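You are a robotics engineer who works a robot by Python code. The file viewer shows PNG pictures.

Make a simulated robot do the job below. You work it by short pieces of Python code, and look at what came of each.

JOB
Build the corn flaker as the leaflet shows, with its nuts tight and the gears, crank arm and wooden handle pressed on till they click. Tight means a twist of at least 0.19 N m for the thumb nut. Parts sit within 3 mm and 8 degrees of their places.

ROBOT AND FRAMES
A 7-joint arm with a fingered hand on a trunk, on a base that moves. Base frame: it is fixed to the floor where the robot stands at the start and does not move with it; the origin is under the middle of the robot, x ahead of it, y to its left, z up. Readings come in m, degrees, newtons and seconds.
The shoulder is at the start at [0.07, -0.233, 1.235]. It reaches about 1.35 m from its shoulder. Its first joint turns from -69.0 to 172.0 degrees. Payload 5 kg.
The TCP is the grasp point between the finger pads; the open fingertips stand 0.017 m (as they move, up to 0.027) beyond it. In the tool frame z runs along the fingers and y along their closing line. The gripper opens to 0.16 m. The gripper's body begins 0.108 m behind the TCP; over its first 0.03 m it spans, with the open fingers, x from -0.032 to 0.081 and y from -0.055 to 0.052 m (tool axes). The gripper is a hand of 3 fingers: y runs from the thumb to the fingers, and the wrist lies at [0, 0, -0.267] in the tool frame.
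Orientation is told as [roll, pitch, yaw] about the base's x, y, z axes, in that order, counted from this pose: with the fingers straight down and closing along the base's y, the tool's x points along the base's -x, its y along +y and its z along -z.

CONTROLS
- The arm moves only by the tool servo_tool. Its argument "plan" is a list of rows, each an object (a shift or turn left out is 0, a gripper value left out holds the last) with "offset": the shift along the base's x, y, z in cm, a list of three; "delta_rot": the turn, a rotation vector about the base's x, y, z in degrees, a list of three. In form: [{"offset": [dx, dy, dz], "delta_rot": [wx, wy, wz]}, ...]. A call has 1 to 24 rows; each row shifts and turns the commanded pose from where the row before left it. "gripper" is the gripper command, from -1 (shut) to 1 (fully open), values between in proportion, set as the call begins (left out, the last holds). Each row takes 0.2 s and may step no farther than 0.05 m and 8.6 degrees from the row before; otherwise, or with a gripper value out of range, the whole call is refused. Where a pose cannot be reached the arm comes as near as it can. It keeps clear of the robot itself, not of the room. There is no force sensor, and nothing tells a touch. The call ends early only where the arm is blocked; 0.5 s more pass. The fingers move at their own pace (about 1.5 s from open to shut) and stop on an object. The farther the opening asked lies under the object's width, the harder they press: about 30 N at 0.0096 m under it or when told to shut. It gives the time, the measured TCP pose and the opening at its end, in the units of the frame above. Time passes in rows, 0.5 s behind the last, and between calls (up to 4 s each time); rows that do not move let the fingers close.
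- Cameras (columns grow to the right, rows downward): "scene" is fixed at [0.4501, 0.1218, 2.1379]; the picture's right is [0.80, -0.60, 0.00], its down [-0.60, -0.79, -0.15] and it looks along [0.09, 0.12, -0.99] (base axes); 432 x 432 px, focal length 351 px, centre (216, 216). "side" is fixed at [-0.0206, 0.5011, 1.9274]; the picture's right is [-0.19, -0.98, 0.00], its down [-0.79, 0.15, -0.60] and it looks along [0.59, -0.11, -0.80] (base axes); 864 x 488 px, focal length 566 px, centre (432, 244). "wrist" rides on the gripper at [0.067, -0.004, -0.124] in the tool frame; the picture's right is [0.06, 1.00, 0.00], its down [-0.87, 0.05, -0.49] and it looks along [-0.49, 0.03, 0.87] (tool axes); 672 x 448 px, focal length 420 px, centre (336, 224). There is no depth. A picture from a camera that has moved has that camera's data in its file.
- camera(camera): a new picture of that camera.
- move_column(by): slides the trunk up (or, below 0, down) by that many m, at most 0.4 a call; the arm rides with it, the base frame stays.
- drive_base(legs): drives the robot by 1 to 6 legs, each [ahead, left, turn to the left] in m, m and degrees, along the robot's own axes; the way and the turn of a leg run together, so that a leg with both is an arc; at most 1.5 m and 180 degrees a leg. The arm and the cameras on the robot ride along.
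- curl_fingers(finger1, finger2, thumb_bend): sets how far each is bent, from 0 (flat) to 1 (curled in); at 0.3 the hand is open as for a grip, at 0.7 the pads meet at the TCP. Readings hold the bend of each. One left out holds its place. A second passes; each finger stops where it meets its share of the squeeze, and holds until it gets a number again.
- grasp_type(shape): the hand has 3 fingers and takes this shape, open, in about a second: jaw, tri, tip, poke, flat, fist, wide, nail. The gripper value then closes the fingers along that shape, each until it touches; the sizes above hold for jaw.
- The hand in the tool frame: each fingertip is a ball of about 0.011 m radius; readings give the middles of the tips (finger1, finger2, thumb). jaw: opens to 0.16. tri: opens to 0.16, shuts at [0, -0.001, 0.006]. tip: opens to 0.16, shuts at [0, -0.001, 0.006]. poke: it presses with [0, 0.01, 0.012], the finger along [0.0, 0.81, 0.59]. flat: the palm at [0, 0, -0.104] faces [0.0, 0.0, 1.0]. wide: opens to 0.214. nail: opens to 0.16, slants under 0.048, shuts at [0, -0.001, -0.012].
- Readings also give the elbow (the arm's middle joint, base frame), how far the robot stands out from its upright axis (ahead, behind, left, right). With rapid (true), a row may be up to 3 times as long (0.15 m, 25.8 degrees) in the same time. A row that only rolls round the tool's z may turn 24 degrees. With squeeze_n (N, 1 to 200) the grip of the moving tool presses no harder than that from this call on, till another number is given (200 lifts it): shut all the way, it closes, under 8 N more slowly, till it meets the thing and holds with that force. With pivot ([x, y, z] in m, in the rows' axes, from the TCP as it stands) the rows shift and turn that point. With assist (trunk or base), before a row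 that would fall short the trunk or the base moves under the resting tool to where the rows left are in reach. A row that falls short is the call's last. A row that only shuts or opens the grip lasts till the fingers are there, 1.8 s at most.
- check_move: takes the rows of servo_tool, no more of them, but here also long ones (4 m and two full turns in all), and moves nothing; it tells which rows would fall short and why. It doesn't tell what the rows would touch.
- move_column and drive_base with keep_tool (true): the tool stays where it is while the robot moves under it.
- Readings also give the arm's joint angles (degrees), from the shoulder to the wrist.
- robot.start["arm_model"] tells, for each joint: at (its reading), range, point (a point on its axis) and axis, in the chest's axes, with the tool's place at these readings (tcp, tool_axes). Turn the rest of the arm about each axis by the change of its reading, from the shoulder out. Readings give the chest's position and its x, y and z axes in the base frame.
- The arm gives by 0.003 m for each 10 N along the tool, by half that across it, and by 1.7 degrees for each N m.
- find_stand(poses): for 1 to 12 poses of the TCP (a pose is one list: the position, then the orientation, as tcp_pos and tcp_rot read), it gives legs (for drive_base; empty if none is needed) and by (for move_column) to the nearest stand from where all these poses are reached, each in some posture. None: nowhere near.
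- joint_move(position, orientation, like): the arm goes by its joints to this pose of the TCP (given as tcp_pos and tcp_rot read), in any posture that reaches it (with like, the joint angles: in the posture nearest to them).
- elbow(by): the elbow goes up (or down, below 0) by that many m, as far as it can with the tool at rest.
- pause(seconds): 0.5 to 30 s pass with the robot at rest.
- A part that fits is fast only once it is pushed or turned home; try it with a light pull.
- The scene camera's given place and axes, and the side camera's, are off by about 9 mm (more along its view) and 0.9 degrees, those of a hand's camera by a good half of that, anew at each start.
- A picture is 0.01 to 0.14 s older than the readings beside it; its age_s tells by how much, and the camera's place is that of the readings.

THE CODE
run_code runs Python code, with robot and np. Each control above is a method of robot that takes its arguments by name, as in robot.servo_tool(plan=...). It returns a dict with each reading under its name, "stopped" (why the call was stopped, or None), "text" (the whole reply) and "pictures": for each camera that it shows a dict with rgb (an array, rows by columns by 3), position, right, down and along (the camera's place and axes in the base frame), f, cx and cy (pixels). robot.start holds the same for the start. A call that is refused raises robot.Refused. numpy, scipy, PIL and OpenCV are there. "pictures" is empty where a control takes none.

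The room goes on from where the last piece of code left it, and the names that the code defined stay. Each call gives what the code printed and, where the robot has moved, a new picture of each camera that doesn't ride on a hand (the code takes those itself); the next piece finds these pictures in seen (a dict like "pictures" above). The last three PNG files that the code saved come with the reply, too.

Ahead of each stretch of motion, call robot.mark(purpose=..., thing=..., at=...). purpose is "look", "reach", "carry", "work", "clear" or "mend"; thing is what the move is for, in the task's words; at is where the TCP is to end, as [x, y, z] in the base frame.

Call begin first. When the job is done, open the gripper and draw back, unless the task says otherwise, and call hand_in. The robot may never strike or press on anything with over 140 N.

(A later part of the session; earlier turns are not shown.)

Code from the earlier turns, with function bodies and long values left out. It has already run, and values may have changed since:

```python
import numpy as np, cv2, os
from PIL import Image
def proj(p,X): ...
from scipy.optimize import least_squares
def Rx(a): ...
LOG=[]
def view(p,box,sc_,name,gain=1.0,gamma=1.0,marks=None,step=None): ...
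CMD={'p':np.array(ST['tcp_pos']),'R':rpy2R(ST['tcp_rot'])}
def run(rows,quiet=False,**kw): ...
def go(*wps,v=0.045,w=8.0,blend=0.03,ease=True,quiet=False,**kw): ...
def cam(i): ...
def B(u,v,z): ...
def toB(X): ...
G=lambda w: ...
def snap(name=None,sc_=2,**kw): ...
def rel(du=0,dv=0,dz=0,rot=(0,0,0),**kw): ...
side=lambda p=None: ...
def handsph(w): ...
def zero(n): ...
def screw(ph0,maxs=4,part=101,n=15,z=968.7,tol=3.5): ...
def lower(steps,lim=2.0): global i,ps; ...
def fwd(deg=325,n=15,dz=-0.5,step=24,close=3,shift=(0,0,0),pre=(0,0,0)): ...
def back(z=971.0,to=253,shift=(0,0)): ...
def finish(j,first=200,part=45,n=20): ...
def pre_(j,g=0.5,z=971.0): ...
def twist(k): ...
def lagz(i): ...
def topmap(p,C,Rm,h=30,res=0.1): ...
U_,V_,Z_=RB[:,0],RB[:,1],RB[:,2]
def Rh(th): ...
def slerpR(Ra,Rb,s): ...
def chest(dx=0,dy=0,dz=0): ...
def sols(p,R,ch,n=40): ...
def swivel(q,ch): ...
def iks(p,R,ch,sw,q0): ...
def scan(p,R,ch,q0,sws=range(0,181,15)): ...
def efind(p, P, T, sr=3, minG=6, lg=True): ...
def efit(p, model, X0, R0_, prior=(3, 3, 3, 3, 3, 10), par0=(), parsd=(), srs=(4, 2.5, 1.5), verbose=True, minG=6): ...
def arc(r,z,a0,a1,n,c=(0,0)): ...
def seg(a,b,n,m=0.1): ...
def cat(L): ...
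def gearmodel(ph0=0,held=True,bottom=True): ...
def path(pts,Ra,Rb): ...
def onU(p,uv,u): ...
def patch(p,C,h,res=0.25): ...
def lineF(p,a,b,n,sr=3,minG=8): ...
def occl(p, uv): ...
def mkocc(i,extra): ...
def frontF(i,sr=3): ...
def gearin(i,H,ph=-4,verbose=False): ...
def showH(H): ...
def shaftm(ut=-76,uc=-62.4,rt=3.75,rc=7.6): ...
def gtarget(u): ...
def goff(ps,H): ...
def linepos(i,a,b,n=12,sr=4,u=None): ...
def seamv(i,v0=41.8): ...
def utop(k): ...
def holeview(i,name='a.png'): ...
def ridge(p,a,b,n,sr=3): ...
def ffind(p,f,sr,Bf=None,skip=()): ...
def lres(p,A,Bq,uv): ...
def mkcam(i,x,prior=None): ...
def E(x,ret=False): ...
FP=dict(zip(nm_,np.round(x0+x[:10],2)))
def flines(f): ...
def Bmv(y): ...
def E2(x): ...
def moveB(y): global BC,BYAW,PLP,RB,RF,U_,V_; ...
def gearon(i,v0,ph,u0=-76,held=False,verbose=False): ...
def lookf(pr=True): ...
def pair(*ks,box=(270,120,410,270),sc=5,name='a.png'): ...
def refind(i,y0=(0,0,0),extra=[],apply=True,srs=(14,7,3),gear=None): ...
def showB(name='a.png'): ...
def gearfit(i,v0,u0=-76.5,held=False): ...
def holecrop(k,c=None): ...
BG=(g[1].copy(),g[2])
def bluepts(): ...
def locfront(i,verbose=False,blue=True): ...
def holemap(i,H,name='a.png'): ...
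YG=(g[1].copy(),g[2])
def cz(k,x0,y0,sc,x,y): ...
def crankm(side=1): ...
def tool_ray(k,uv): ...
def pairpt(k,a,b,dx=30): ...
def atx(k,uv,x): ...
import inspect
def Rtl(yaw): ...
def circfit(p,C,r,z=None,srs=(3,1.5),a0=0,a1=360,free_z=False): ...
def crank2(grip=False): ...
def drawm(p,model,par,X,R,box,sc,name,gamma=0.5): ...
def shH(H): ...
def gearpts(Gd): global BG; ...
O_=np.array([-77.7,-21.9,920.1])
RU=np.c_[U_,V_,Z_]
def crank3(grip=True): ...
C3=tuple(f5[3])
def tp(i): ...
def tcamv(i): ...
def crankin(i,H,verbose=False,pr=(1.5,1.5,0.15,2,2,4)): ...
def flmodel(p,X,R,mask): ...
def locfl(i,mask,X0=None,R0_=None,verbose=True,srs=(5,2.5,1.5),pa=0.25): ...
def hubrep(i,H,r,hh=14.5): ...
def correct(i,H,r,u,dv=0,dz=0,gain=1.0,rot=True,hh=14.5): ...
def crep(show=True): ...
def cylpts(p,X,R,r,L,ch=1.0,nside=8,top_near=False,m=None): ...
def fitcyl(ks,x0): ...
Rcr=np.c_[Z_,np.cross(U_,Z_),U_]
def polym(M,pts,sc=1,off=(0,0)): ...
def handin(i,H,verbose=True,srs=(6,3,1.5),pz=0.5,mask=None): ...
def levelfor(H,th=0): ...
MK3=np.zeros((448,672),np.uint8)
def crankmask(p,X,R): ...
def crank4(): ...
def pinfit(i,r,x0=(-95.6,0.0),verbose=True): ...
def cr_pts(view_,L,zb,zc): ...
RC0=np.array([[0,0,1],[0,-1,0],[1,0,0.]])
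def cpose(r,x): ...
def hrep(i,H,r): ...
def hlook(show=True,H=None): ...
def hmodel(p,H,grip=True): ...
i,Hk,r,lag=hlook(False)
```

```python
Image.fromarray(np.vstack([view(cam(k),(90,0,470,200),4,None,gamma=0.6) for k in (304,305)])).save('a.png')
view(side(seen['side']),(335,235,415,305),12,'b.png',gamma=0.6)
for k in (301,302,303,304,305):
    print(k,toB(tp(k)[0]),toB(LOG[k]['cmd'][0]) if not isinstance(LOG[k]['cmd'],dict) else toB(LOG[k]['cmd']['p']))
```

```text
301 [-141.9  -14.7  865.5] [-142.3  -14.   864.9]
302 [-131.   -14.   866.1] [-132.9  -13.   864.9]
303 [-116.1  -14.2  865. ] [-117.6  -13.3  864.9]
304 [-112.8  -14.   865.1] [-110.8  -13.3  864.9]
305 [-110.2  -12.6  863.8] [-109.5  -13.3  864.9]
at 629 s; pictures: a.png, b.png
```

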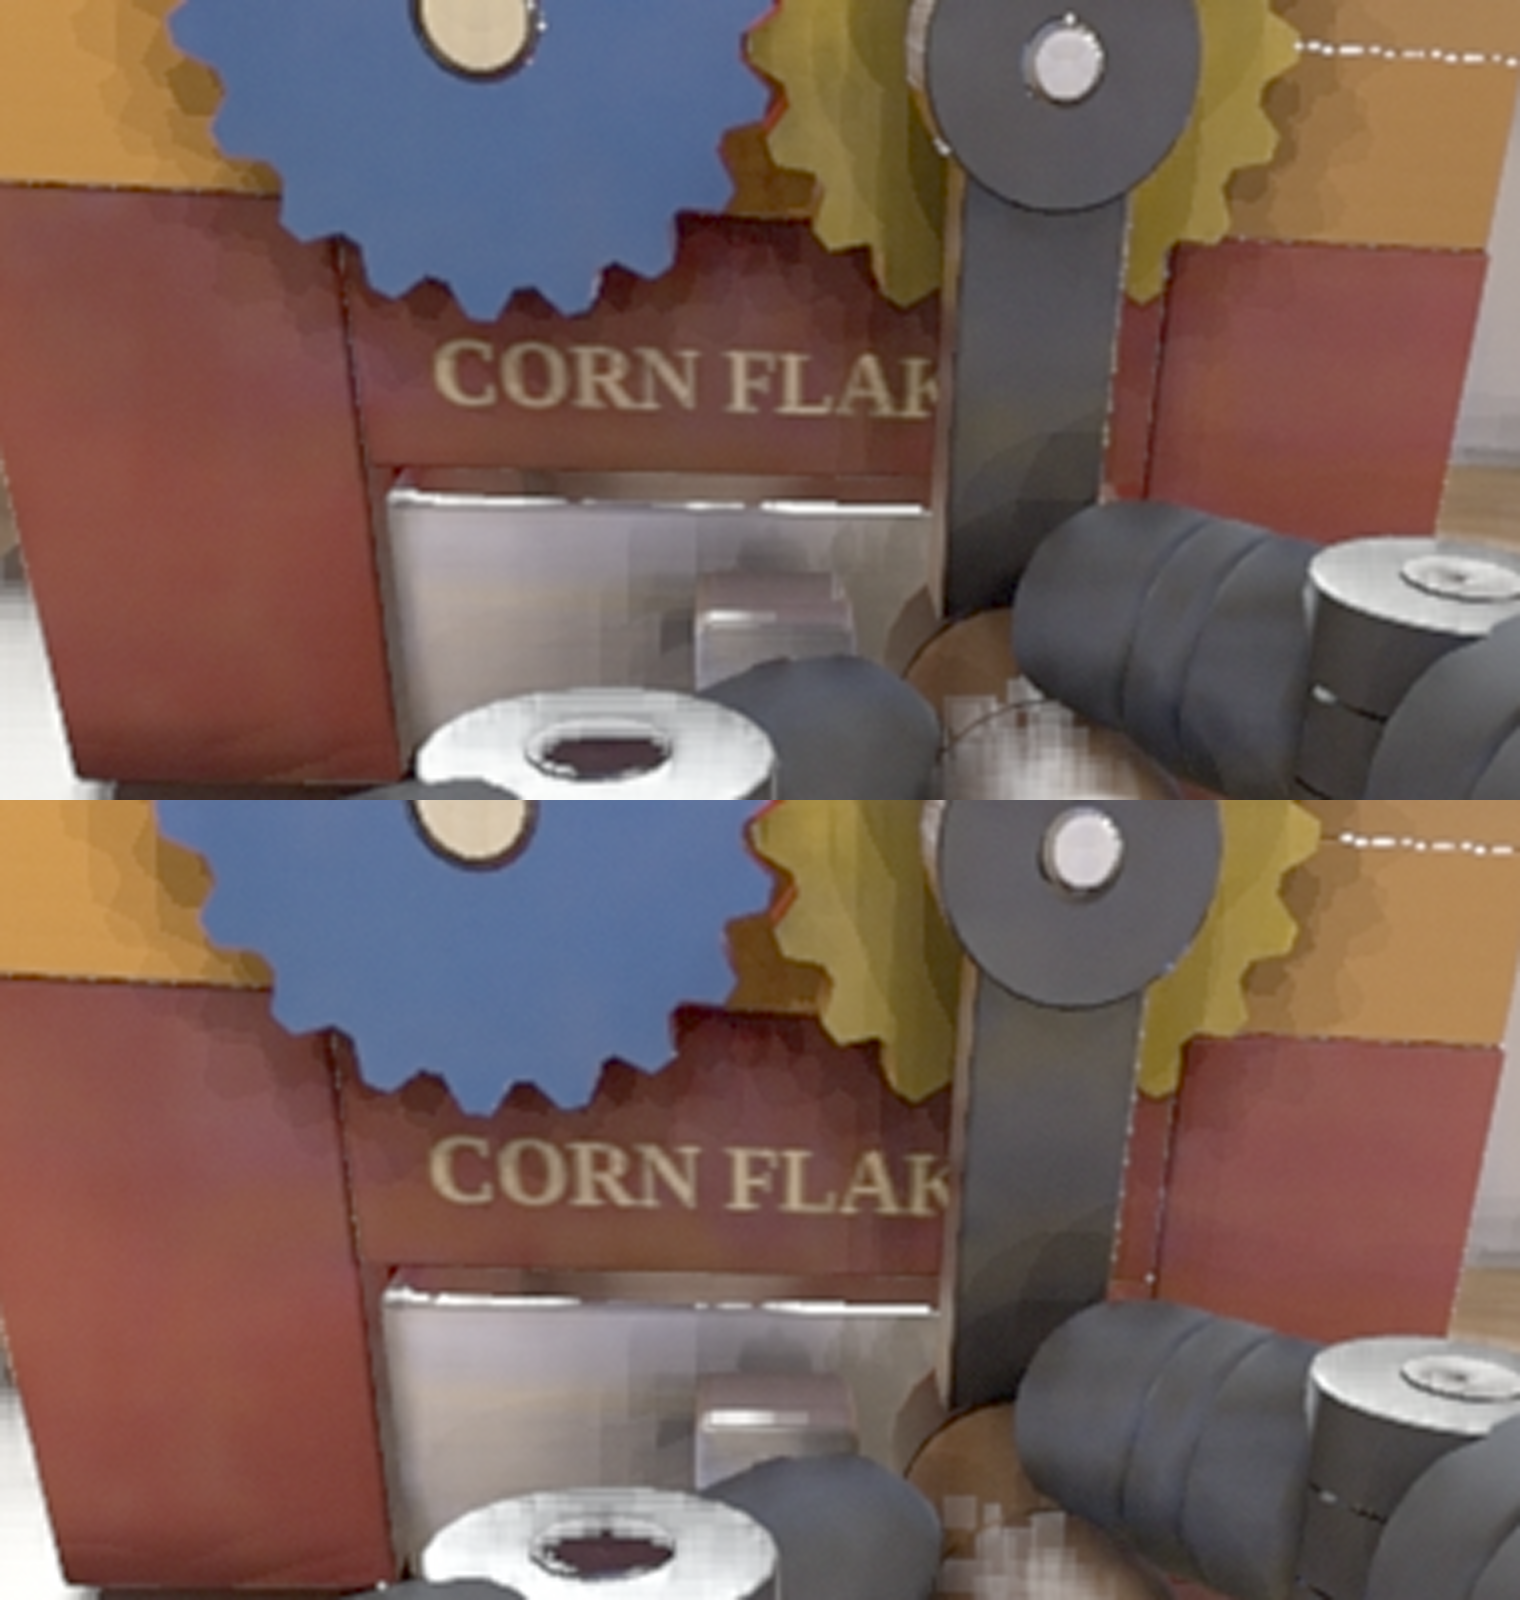

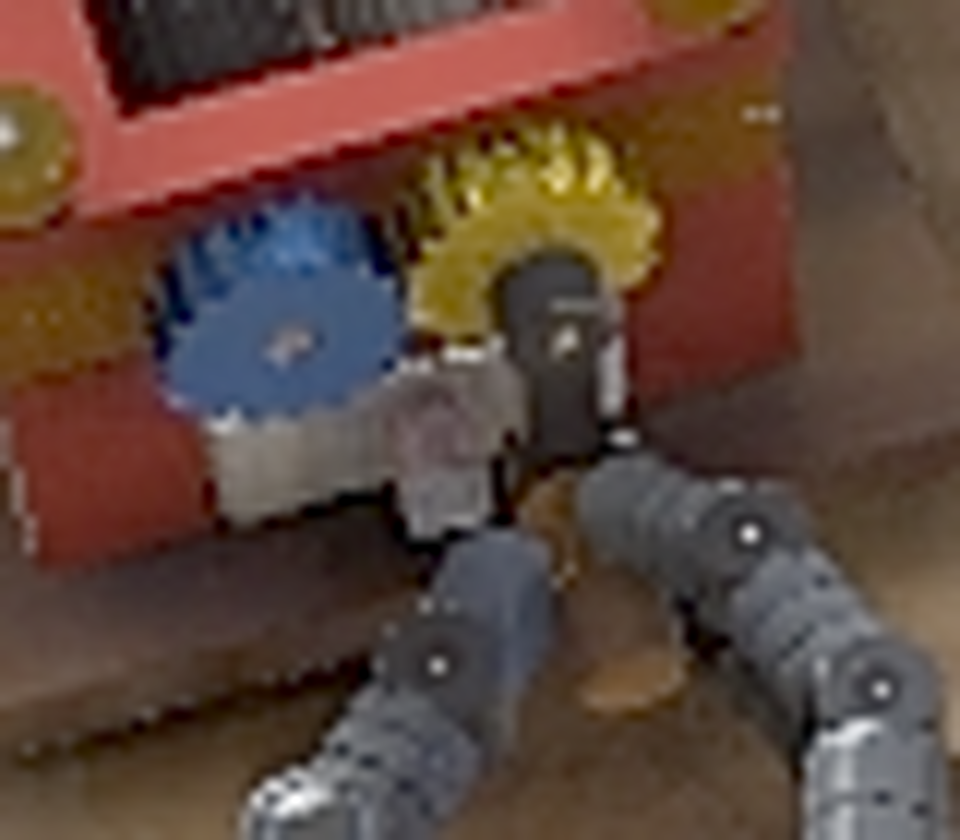

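```python
def fixedmodel(p,X,R,mask):
    Ps=[];Ts=[]
    P,T=gearpts(BG)[:2]; Ps.append((P-B(*O_))@RU*1000); Ts.append(T@RU)
    for k,v in flines(FP).items():
        if k in ('walltop','plbot','pltop'): continue
        P,T=seg(np.array(v[0],float)-O_,np.array(v[1],float)-O_,int(v[2])); Ps.append(P); Ts.append(T)
    P=np.vstack(Ps);T=np.vstack(Ts)
    uv=proj(p,X+(P/1000)@R.T)
    ok=(uv[:,0]>4)&(uv[:,0]<667)&(uv[:,1]>4)&(uv[:,1]<443)
    ok[ok]&=mask[uv[ok,1].astype(int),uv[ok,0].astype(int)]==0
    return P[ok],T[ok]
def fitpts(p,fun,x0,prior,mask,srs=(5,2.5,1.5),minG=4):
    x=np.array(x0,float)
    for sr in srs:
        W,T=fun(x); uv=proj(p,W); ok=(uv[:,0]>4)&(uv[:,0]<667)&(uv[:,1]>3)&(uv[:,1]<443)
        if mask is not None: ok[ok]&=mask[uv[ok,1].astype(int),uv[ok,0].astype(int)]==0
        f=efind(p,W[ok],T[ok],sr,minG)
        def res(y):
            uv=proj(p,fun(y)[0][ok]); return np.r_[((uv[f[0]]-f[1])*f[2]).sum(1),(y-np.array(x0))/np.array(prior)*0.4]
        s_=least_squares(res,x,loss='soft_l1',f_scale=0.5); x=s_.x
    return x,fun(x)[0][ok],np.median(abs(s_.fun)),len(f[0])
def parts(k,mask,show=False):
    p=cam(k); M=np.maximum(mask,crankmask(p,B(-95,-21,919.5),Rcr))
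    P,T=fixedmodel(p,B(*O_),RU,M)
    rr=efit(p,lambda:(P,T),B(*O_),RU,prior=(3,3,3,.25,.25,.25),srs=(6,3,1.5),verbose=False)
    Py,Ty=gearpts(YG)[:2]; Py=(Py-B(*O_))@RU*1000; Ty=Ty@RU
    def fy(x):
        R=rr[1]@Rx(x[3]); return rr[0]+(rr[1]@x[:3])/1000+(Py/1000)@R.T,Ty@R.T
    xy,Wy,m1,n1=fitpts(p,fy,[0,0,0,0],[3,1,1,3],M)
    L,rh,ro,rb,zb,w1,w2,rp,zc=C3
    Ph,Th=arc(rh,0,20,340,33)
    def fh(x):
        R=rr[1]@RC0; return rr[0]+(rr[1]@(x[:3]-[O_[0],0,0]))/1000+(Ph/1000)@R.T,Th@R.T
    xh_,Wh,m2,n2=fitpts(p,fh,[-94.5,0,0],[3,1,1],mask)
    print(k,'hand u %.1f'%((rr[1].T@(tp(k)[0]-rr[0]))[0]*1000+O_[0]),'cmd u %.1f'%toB(LOG[k]['cmd'][0] if not isinstance(LOG[k]['cmd'],dict) else LOG[k]['cmd']['p'])[0],'| yellow du,dv,dz,rot',np.round(xy,2),'(%.2f,%d)'%(m1,n1),'| hub',np.round(xh_,2),'(%.2f,%d)'%(m2,n2))
    return rr,np.vstack([rr[2],Wy,Wh])
out={k:parts(k,MK3) for k in (300,301,302,303,304,305)}
Image.fromarray(np.vstack([view(cam(k),(60,0,490,200),4,None,gamma=0.6,marks=out[k][1]) for k in (304,305)])).save('a.png')
Image.fromarray(np.hstack([view(cam(k),(315,0,405,70),7,None,gamma=0.7) for k in (303,304,305)])).save('b.png')
```

```text
300 hand u -162.8 cmd u -162.0 | yellow du,dv,dz,rot [-0.56  0.09  0.09  0.24] (0.08,35) | hub [-100.05    0.27    0.77] (0.22,18)
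301 hand u -142.9 cmd u -142.3 | yellow du,dv,dz,rot [-0.1  -0.03  0.01  0.22] (0.10,40) | hub [-99.96   0.3    0.68] (0.13,19)
302 hand u -133.0 cmd u -132.9 | yellow du,dv,dz,rot [ 0.26 -0.07 -0.    0.42] (0.10,39) | hub [-105.45    1.71    1.31] (0.52,18)
303 hand u -117.8 cmd u -117.6 | yellow du,dv,dz,rot [ 0.99  0.27 -0.05  0.28] (0.17,41) | hub [-98.74   1.     0.58] (0.16,20)
304 hand u -114.6 cmd u -110.8 | yellow du,dv,dz,rot [ 2.42  0.09 -0.08  0.3 ] (0.16,41) | hub [-97.01   0.7    0.54] (0.31,21)
305 hand u -111.1 cmd u -109.5 | yellow du,dv,dz,rot [ 2.52 -0.32 -0.07  0.34] (0.11,37) | hub [-97.72   0.48   0.1 ] (0.20,19)
at 629 s; pictures: a.png, b.png
```

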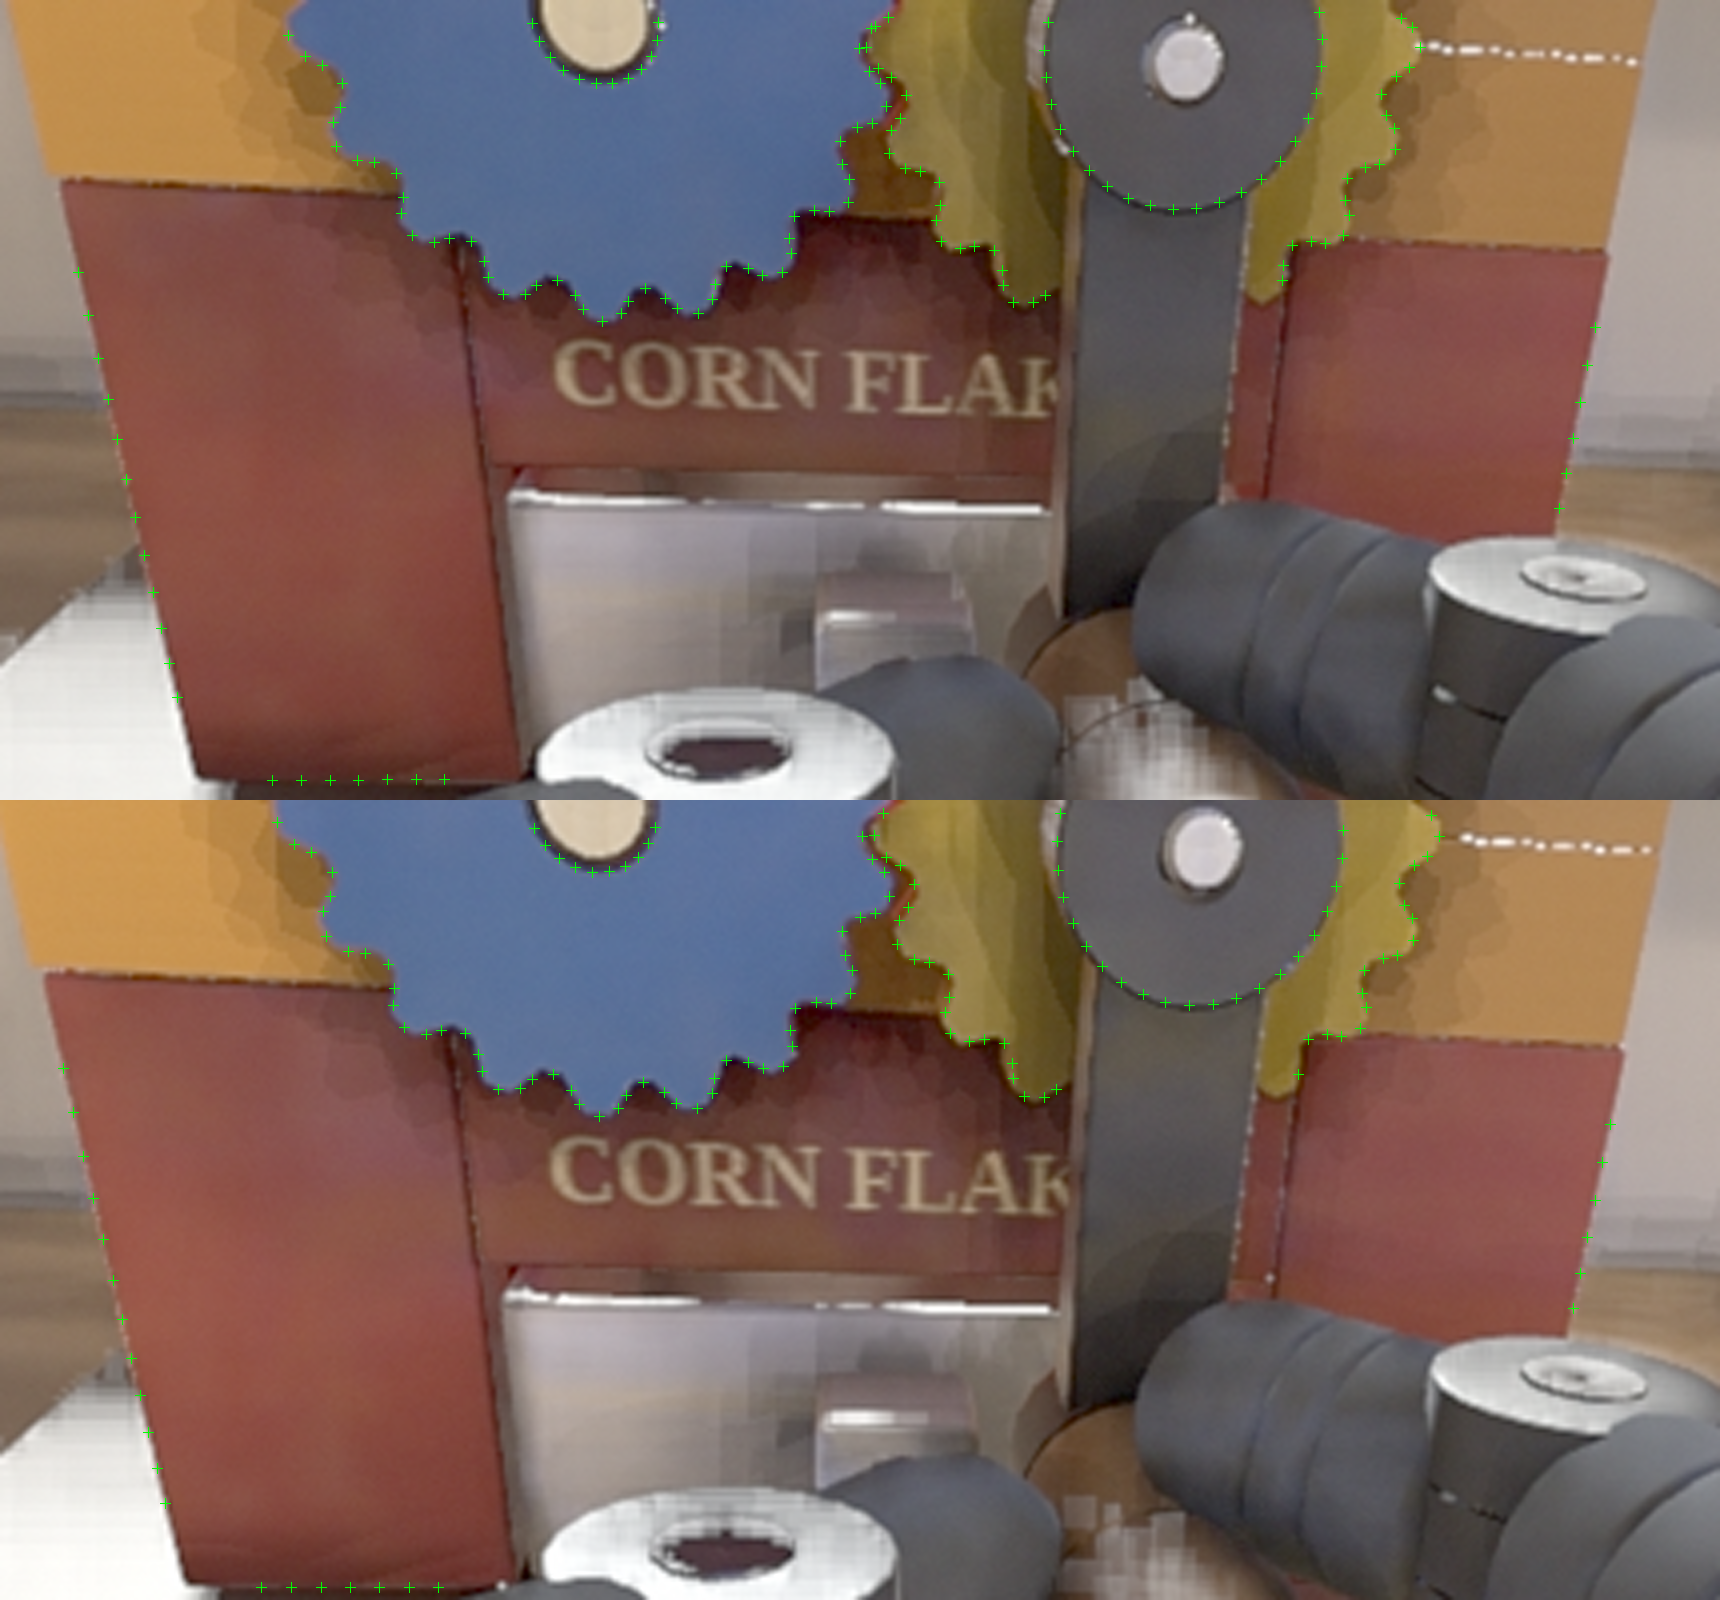

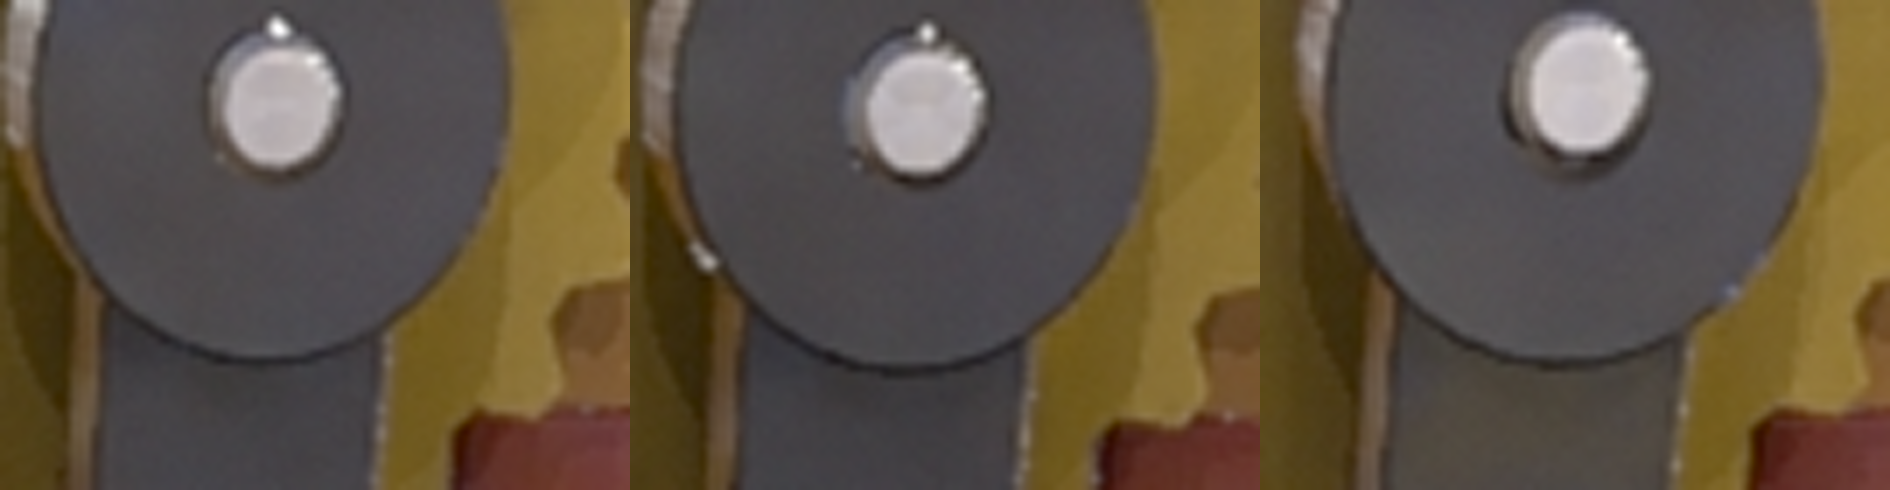

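```python
robot.mark(purpose='mend',thing='crank arm',at=[float(x) for x in CMD['p']-U_*0.0075])
rel(du=-7.5,v=0.003)
i=snap(); o_=parts(i,MK3); i6=i
Image.fromarray(np.hstack([view(cam(k),(290,0,410,280),4,None,gamma=0.55) for k in (303,304,305,i)])).save('a.png')
Image.fromarray(np.hstack([view(cam(k),(315,0,405,70),7,None,gamma=0.7) for k in (304,305,i)])).save('b.png')
```

```text
t 630.4 tcp [0.6684 0.4791 0.8656] [-2.8, 89.4, 178.0] err mm [ 1.9 -0.3  0.7] deg [-0.15  0.19  0.24] w 0.0099 q [7.7, 7.0, -71.4, 85.3, 69.0, -6.4, 101.5]
snap 306 pose [667.9 478.9 865.6] [  -0.46   89.33 -179.61] vs cmd [ 1.4 -0.6  0.7] [-0.17  0.26  0.29]
306 hand u -116.3 cmd u -117.0 | yellow du,dv,dz,rot [ 2.3  -0.46 -0.02  0.39] (0.15,42) | hub [-97.56   0.23   0.63] (0.26,21)
at 630 s; pictures: scene, side, a.png, b.png
```

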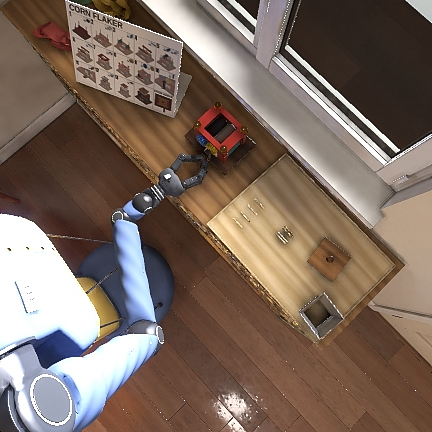

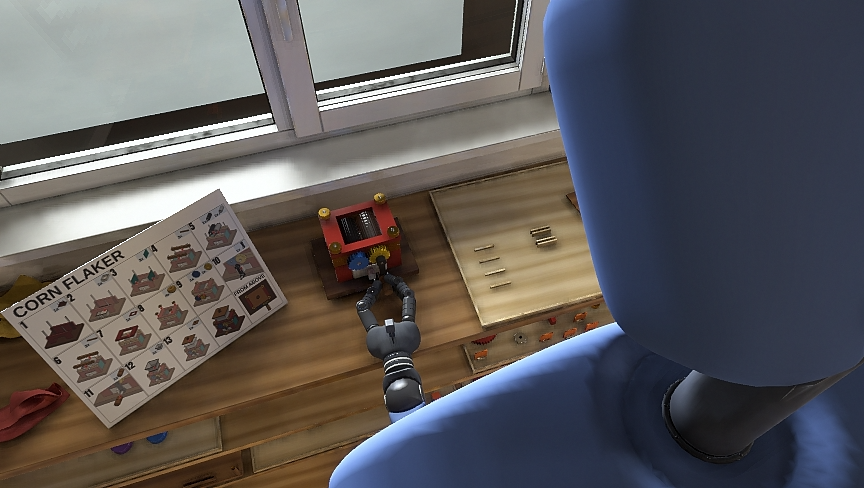

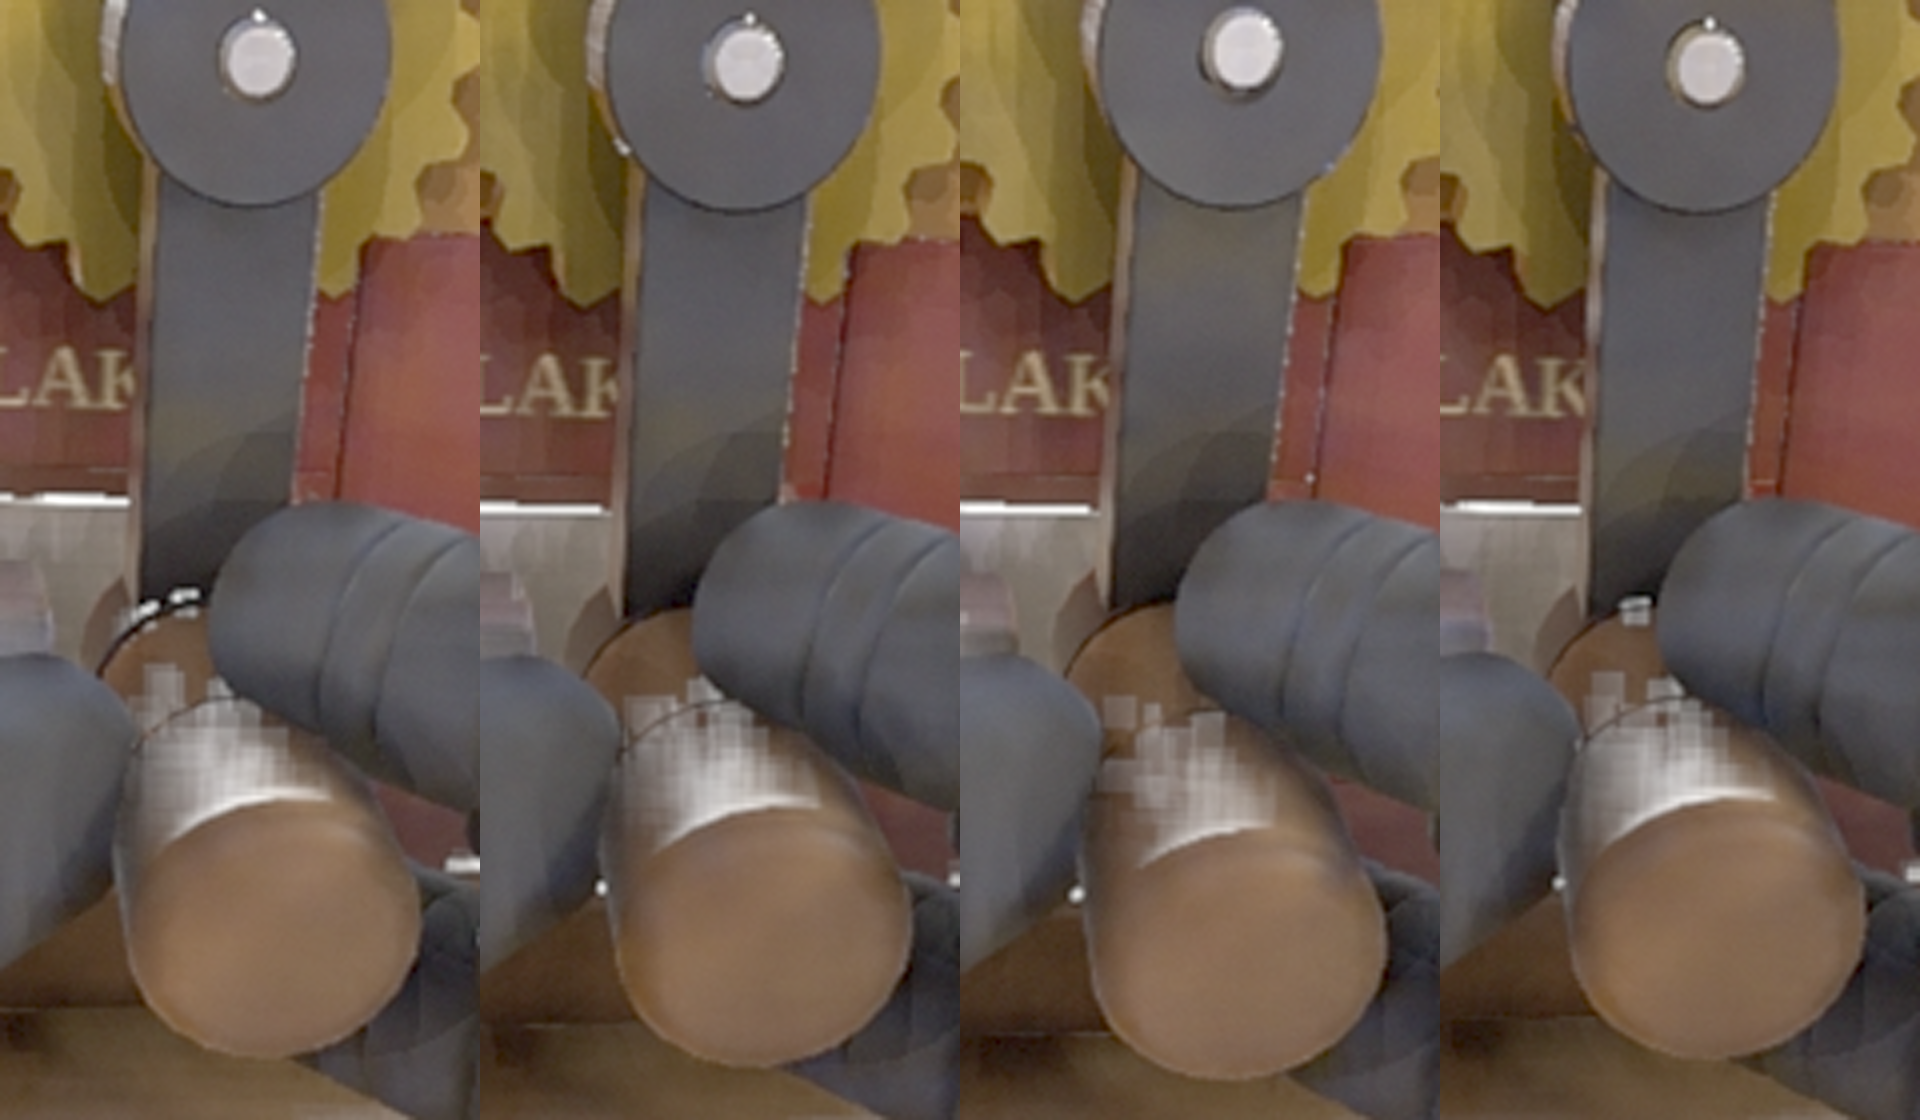

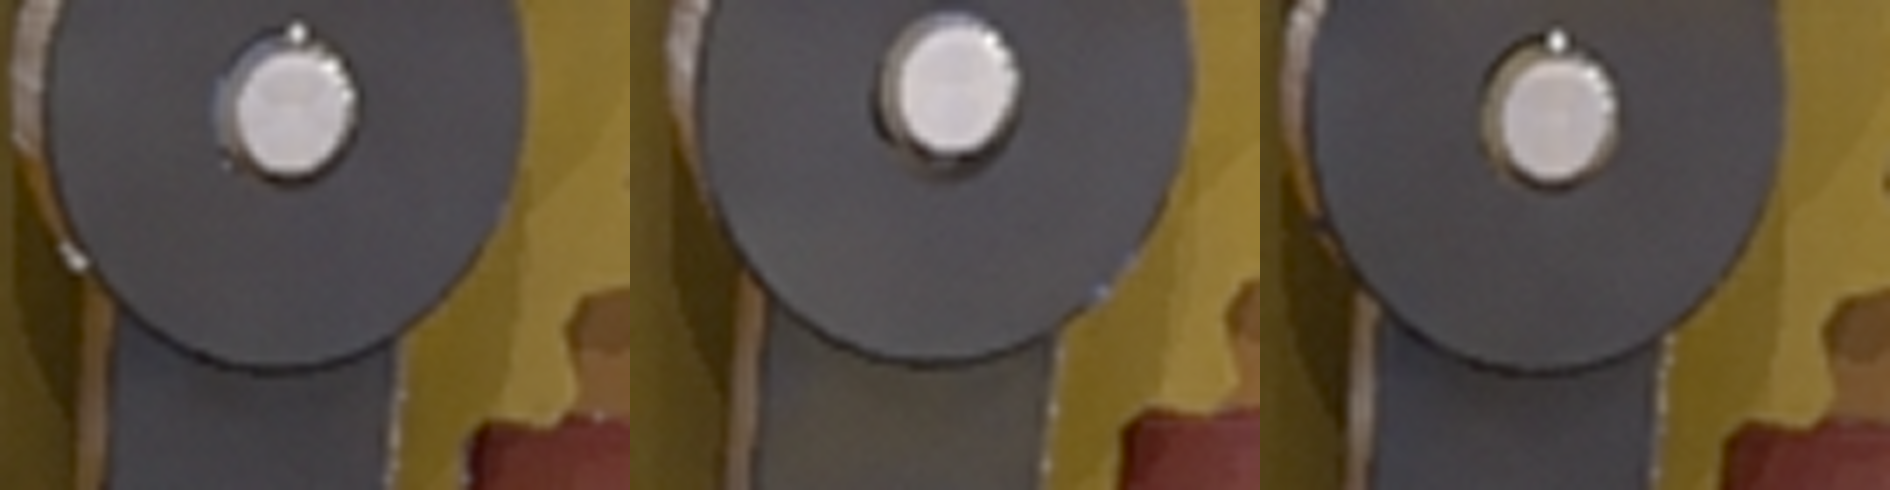

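```python
robot.mark(purpose='work',thing='wooden handle',at=[float(x) for x in CMD['p']-U_*0.002])
rel(du=-2.0,v=0.002)
i=snap(); o_=parts(i,MK3); i7=i
Image.fromarray(np.hstack([view(cam(k),(290,0,410,280),4,None,gamma=0.55) for k in (303,304,306,i)])).save('a.png')
Image.fromarray(np.hstack([view(cam(k),(315,0,405,70),7,None,gamma=0.7) for k in (303,306,i)])).save('b.png')
```

```text
t 631.3 tcp [0.6661 0.4777 0.8642] [-1.2, 89.2, 179.8] err mm [ 1.6 -1.4 -0.7] deg [-0.17  0.39  0.44] w 0.0097 q [7.5, 7.2, -71.4, 85.6, 69.1, -6.4, 101.4]
snap 307 pose [666.  477.4 864.3] [  -0.12   89.3  -179.16] vs cmd [ 1.5 -1.7 -0.6] [-0.18  0.29  0.4 ]
307 hand u -119.0 cmd u -119.0 | yellow du,dv,dz,rot [ 2.53 -0.5  -0.06  0.32] (0.15,43) | hub [-100.69    0.3     0.61] (0.27,21)
at 631 s; pictures: scene, side, a.png, b.png
```

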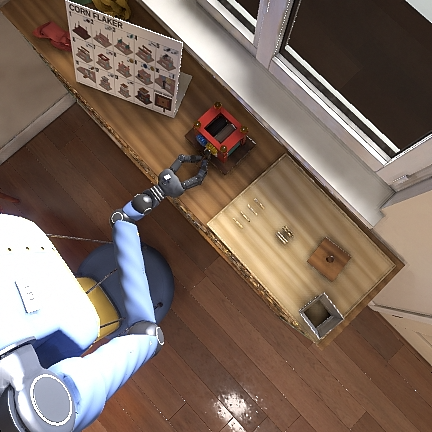

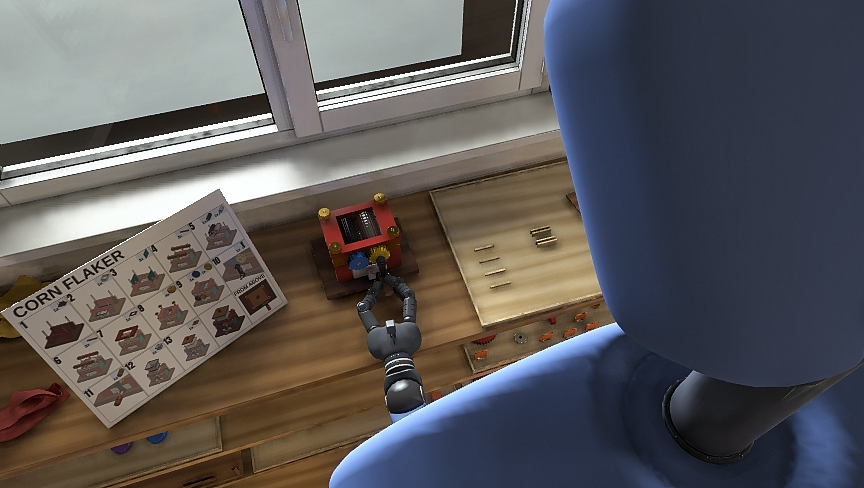

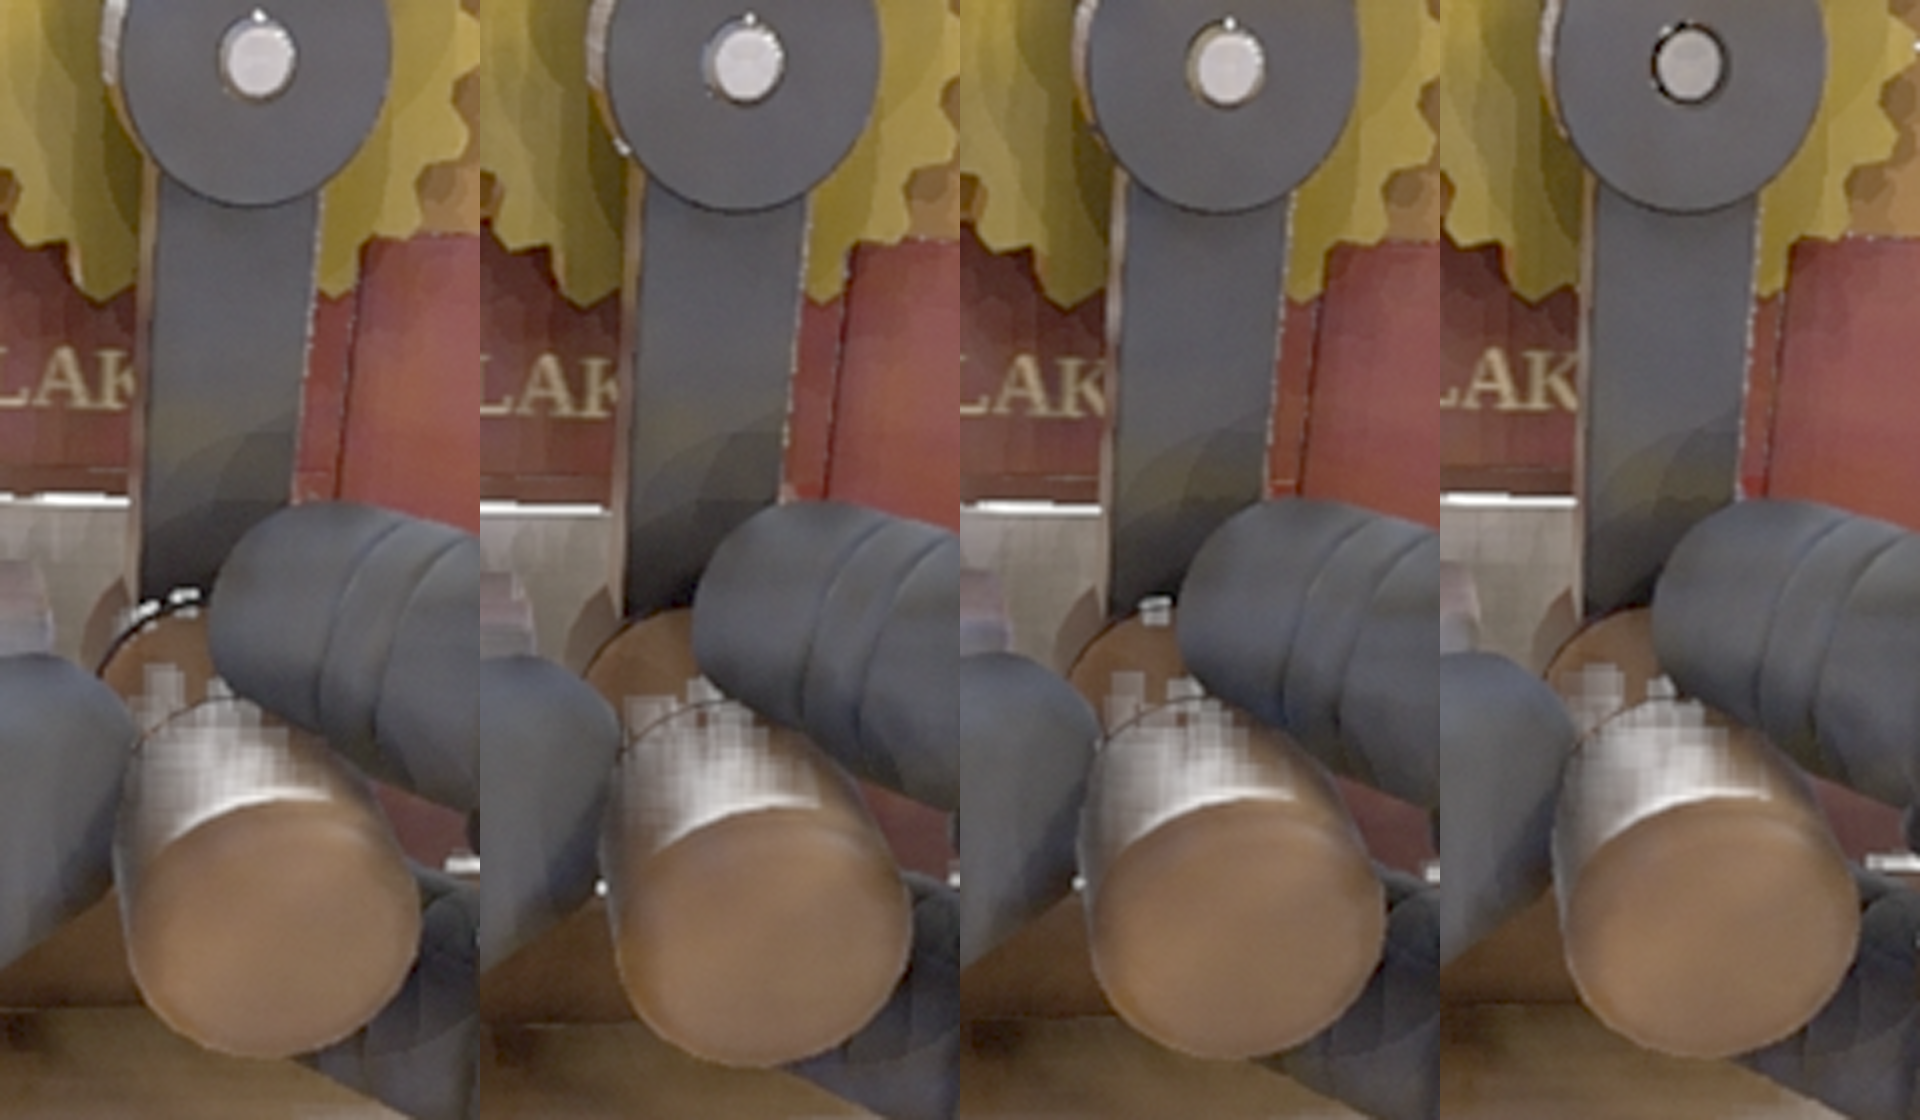

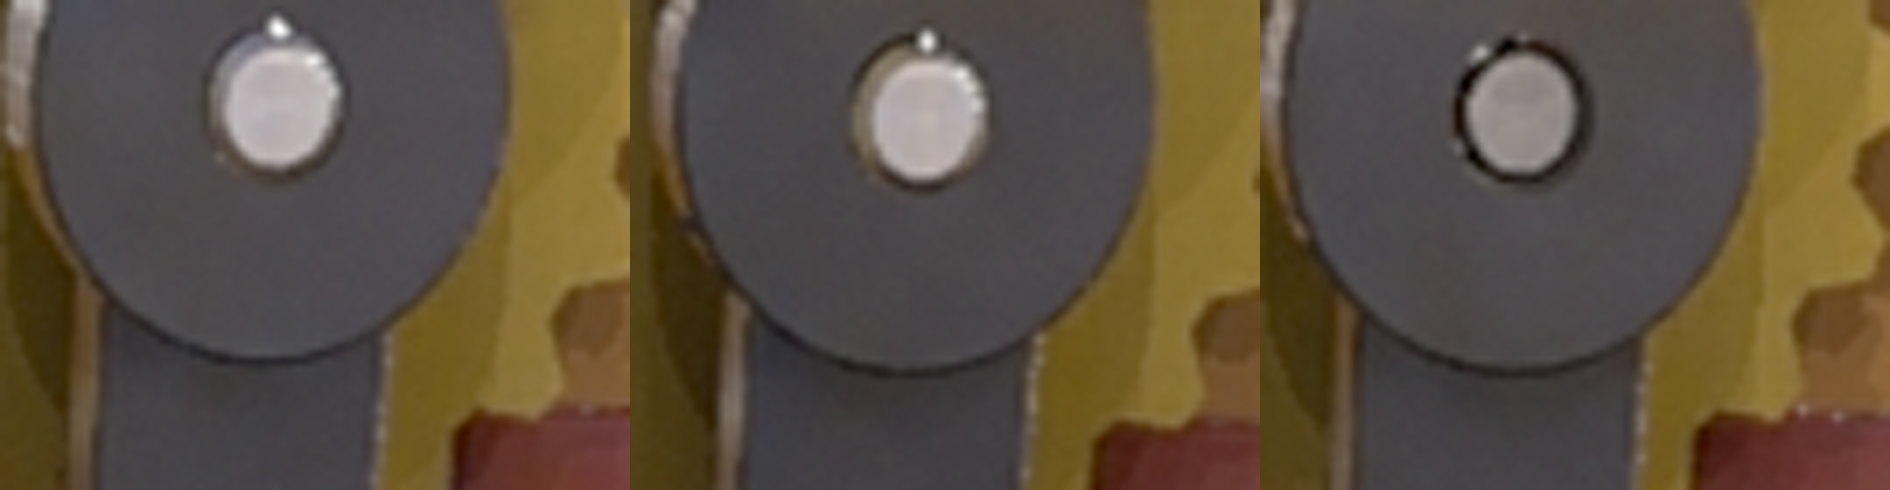

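```python
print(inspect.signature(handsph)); hs_=handsph(40) ; print(type(hs_), np.shape(hs_[0]) if isinstance(hs_,tuple) else np.shape(hs_)); print(np.round(hs_[:6],1) if not isinstance(hs_,tuple) else (hs_[0][:4],hs_[1][:4]))
print(LOG[295]['cmd'])
```

```text
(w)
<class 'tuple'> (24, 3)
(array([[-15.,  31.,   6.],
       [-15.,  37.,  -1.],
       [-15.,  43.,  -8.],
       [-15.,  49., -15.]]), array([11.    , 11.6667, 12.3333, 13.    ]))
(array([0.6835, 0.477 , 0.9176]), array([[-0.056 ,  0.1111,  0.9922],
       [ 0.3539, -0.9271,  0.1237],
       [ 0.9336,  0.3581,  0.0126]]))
at 631 s; pictures: none, as the robot has not moved
```

```python
def dcylU(P,v,z,r,u0,u1):
    dr=np.hypot(P[:,1]-v,P[:,2]-z)-r; du=np.maximum(u0-P[:,0],P[:,0]-u1)
    return np.where((dr>0)&(du>0),np.hypot(dr,du),np.maximum(dr,du))
def dboxU(P,lo,hi):
    q=np.maximum(np.array(lo)-P,P-np.array(hi)); return np.linalg.norm(np.maximum(q,0),axis=1)+np.minimum(q.max(1),0)
def clr(p,R,w,uh=-96.1):
    C,rr=handsph(w); P=np.array([toB(p+R@c/1000) for c in C]); v=-21.2
    d={'handle':dcylU(P,v,864.6,10.9,uh-43,uh+14),'arm':dboxU(P,(uh,v-7,864),(uh+13,v+7,919)),'hub':dcylU(P,v,919.2,10.8,uh,uh+14.5),'gears':dboxU(P,(-77.5,-47,895),(-60,50,945))}
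    return {k:round(float((x-rr).min()),1) for k,x in d.items()}
pG,RG_=LOG[295]['cmd']; pG=pG-U_*0.0006
p0,R0c=CMD['p'].copy(),CMD['R'].copy()
pts=[(p0+RU@np.array([-3,-1.5,12])/1000,0.1),(pG+RU@np.array([-19,0,-22])/1000,0.6),(pG+RU@np.array([-14,0,-1])/1000,1.0),(pG,1.0)]
wps=path(pts,R0c,RG_)
allw=[(p0,R0c)]+wps
for (pa,Ra),(pb,Rb) in zip(allw[:-1],allw[1:]):
    for s in (0,.33,.66,1):
        print(toB(pa+(pb-pa)*s),clr(pa+(pb-pa)*s,slerpR(Ra,Rb,s),42))
```

```text
[-119.   -13.3  864.9] {'handle': 6.8, 'arm': 16.8, 'hub': 30.7, 'gears': 31.7}
[-119.9  -13.8  868.9] {'handle': 5.5, 'arm': 17.7, 'hub': 28.3, 'gears': 30.2}
[-120.9  -14.3  872.8] {'handle': 4.8, 'arm': 18.5, 'hub': 26.1, 'gears': 29.0}
[-122.   -14.8  876.9] {'handle': 4.7, 'arm': 19.5, 'hub': 24.4, 'gears': 28.1}
[-122.   -14.8  876.9] {'handle': 4.7, 'arm': 19.5, 'hub': 24.4, 'gears': 28.1}
[-121.4  -16.   883.1] {'handle': 7.5, 'arm': 18.6, 'hub': 19.9, 'gears': 26.2}
[-120.8  -17.2  889.2] {'handle': 11.9, 'arm': 17.6, 'hub': 16.5, 'gears': 24.7}
[-120.1  -18.4  895.6] {'handle': 17.8, 'arm': 16.7, 'hub': 14.3, 'gears': 23.7}
[-120.1  -18.4  895.6] {'handle': 17.8, 'arm': 16.7, 'hub': 14.3, 'gears': 23.7}
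[-118.5  -18.4  902.5] {'handle': 21.6, 'arm': 15.1, 'hub': 12.4, 'gears': 21.9}
[-116.8  -18.4  909.5] {'handle': 25.1, 'arm': 16.3, 'hub': 12.2, 'gears': 20.8}
[-115.1  -18.4  916.6] {'handle': 29.1, 'arm': 16.6, 'hub': 14.3, 'gears': 19.5}
[-115.1  -18.4  916.6] {'handle': 29.1, 'arm': 16.6, 'hub': 14.3, 'gears': 19.5}
[-110.5  -18.4  916.9] {'handle': 29.3, 'arm': 14.8, 'hub': 12.2, 'gears': 14.9}
[-105.9  -18.4  917.3] {'handle': 29.7, 'arm': 13.8, 'hub': 10.9, 'gears': 10.3}
[-101.1  -18.4  917.6] {'handle': 29.9, 'arm': 13.5, 'hub': 10.6, 'gears': 5.5}
at 631 s; pictures: none, as the robot has not moved
```

```python
robot.mark(purpose='mend',thing='crank arm',at=[float(x) for x in pG])
run(zero(2),gripper=G(0.040),squeeze_n=200,quiet=True)
go(*wps[:3],v=0.015,w=6,blend=0.006,quiet=True)
go(wps[3],v=0.008,gripper=G(0.028))
i=snap('a.png'); i8=i
```

```text
t 635.1 tcp [0.6825 0.4756 0.9176] [91.6, 69.1, -81.4] err mm [-0.4 -1.3  0. ] deg [ 0.07  0.16 -0.  ] w 0.0277 q [12.5, 12.8, -75.4, 93.5, 66.4, -11.2, 80.2]
snap 308 pose [683.4 475.8 917.6] [ 91.5   69.11 -81.46] vs cmd [ 0.6 -1.1 -0. ] [0.07 0.2  0.03]
at 635 s; pictures: scene, side, a.png
```

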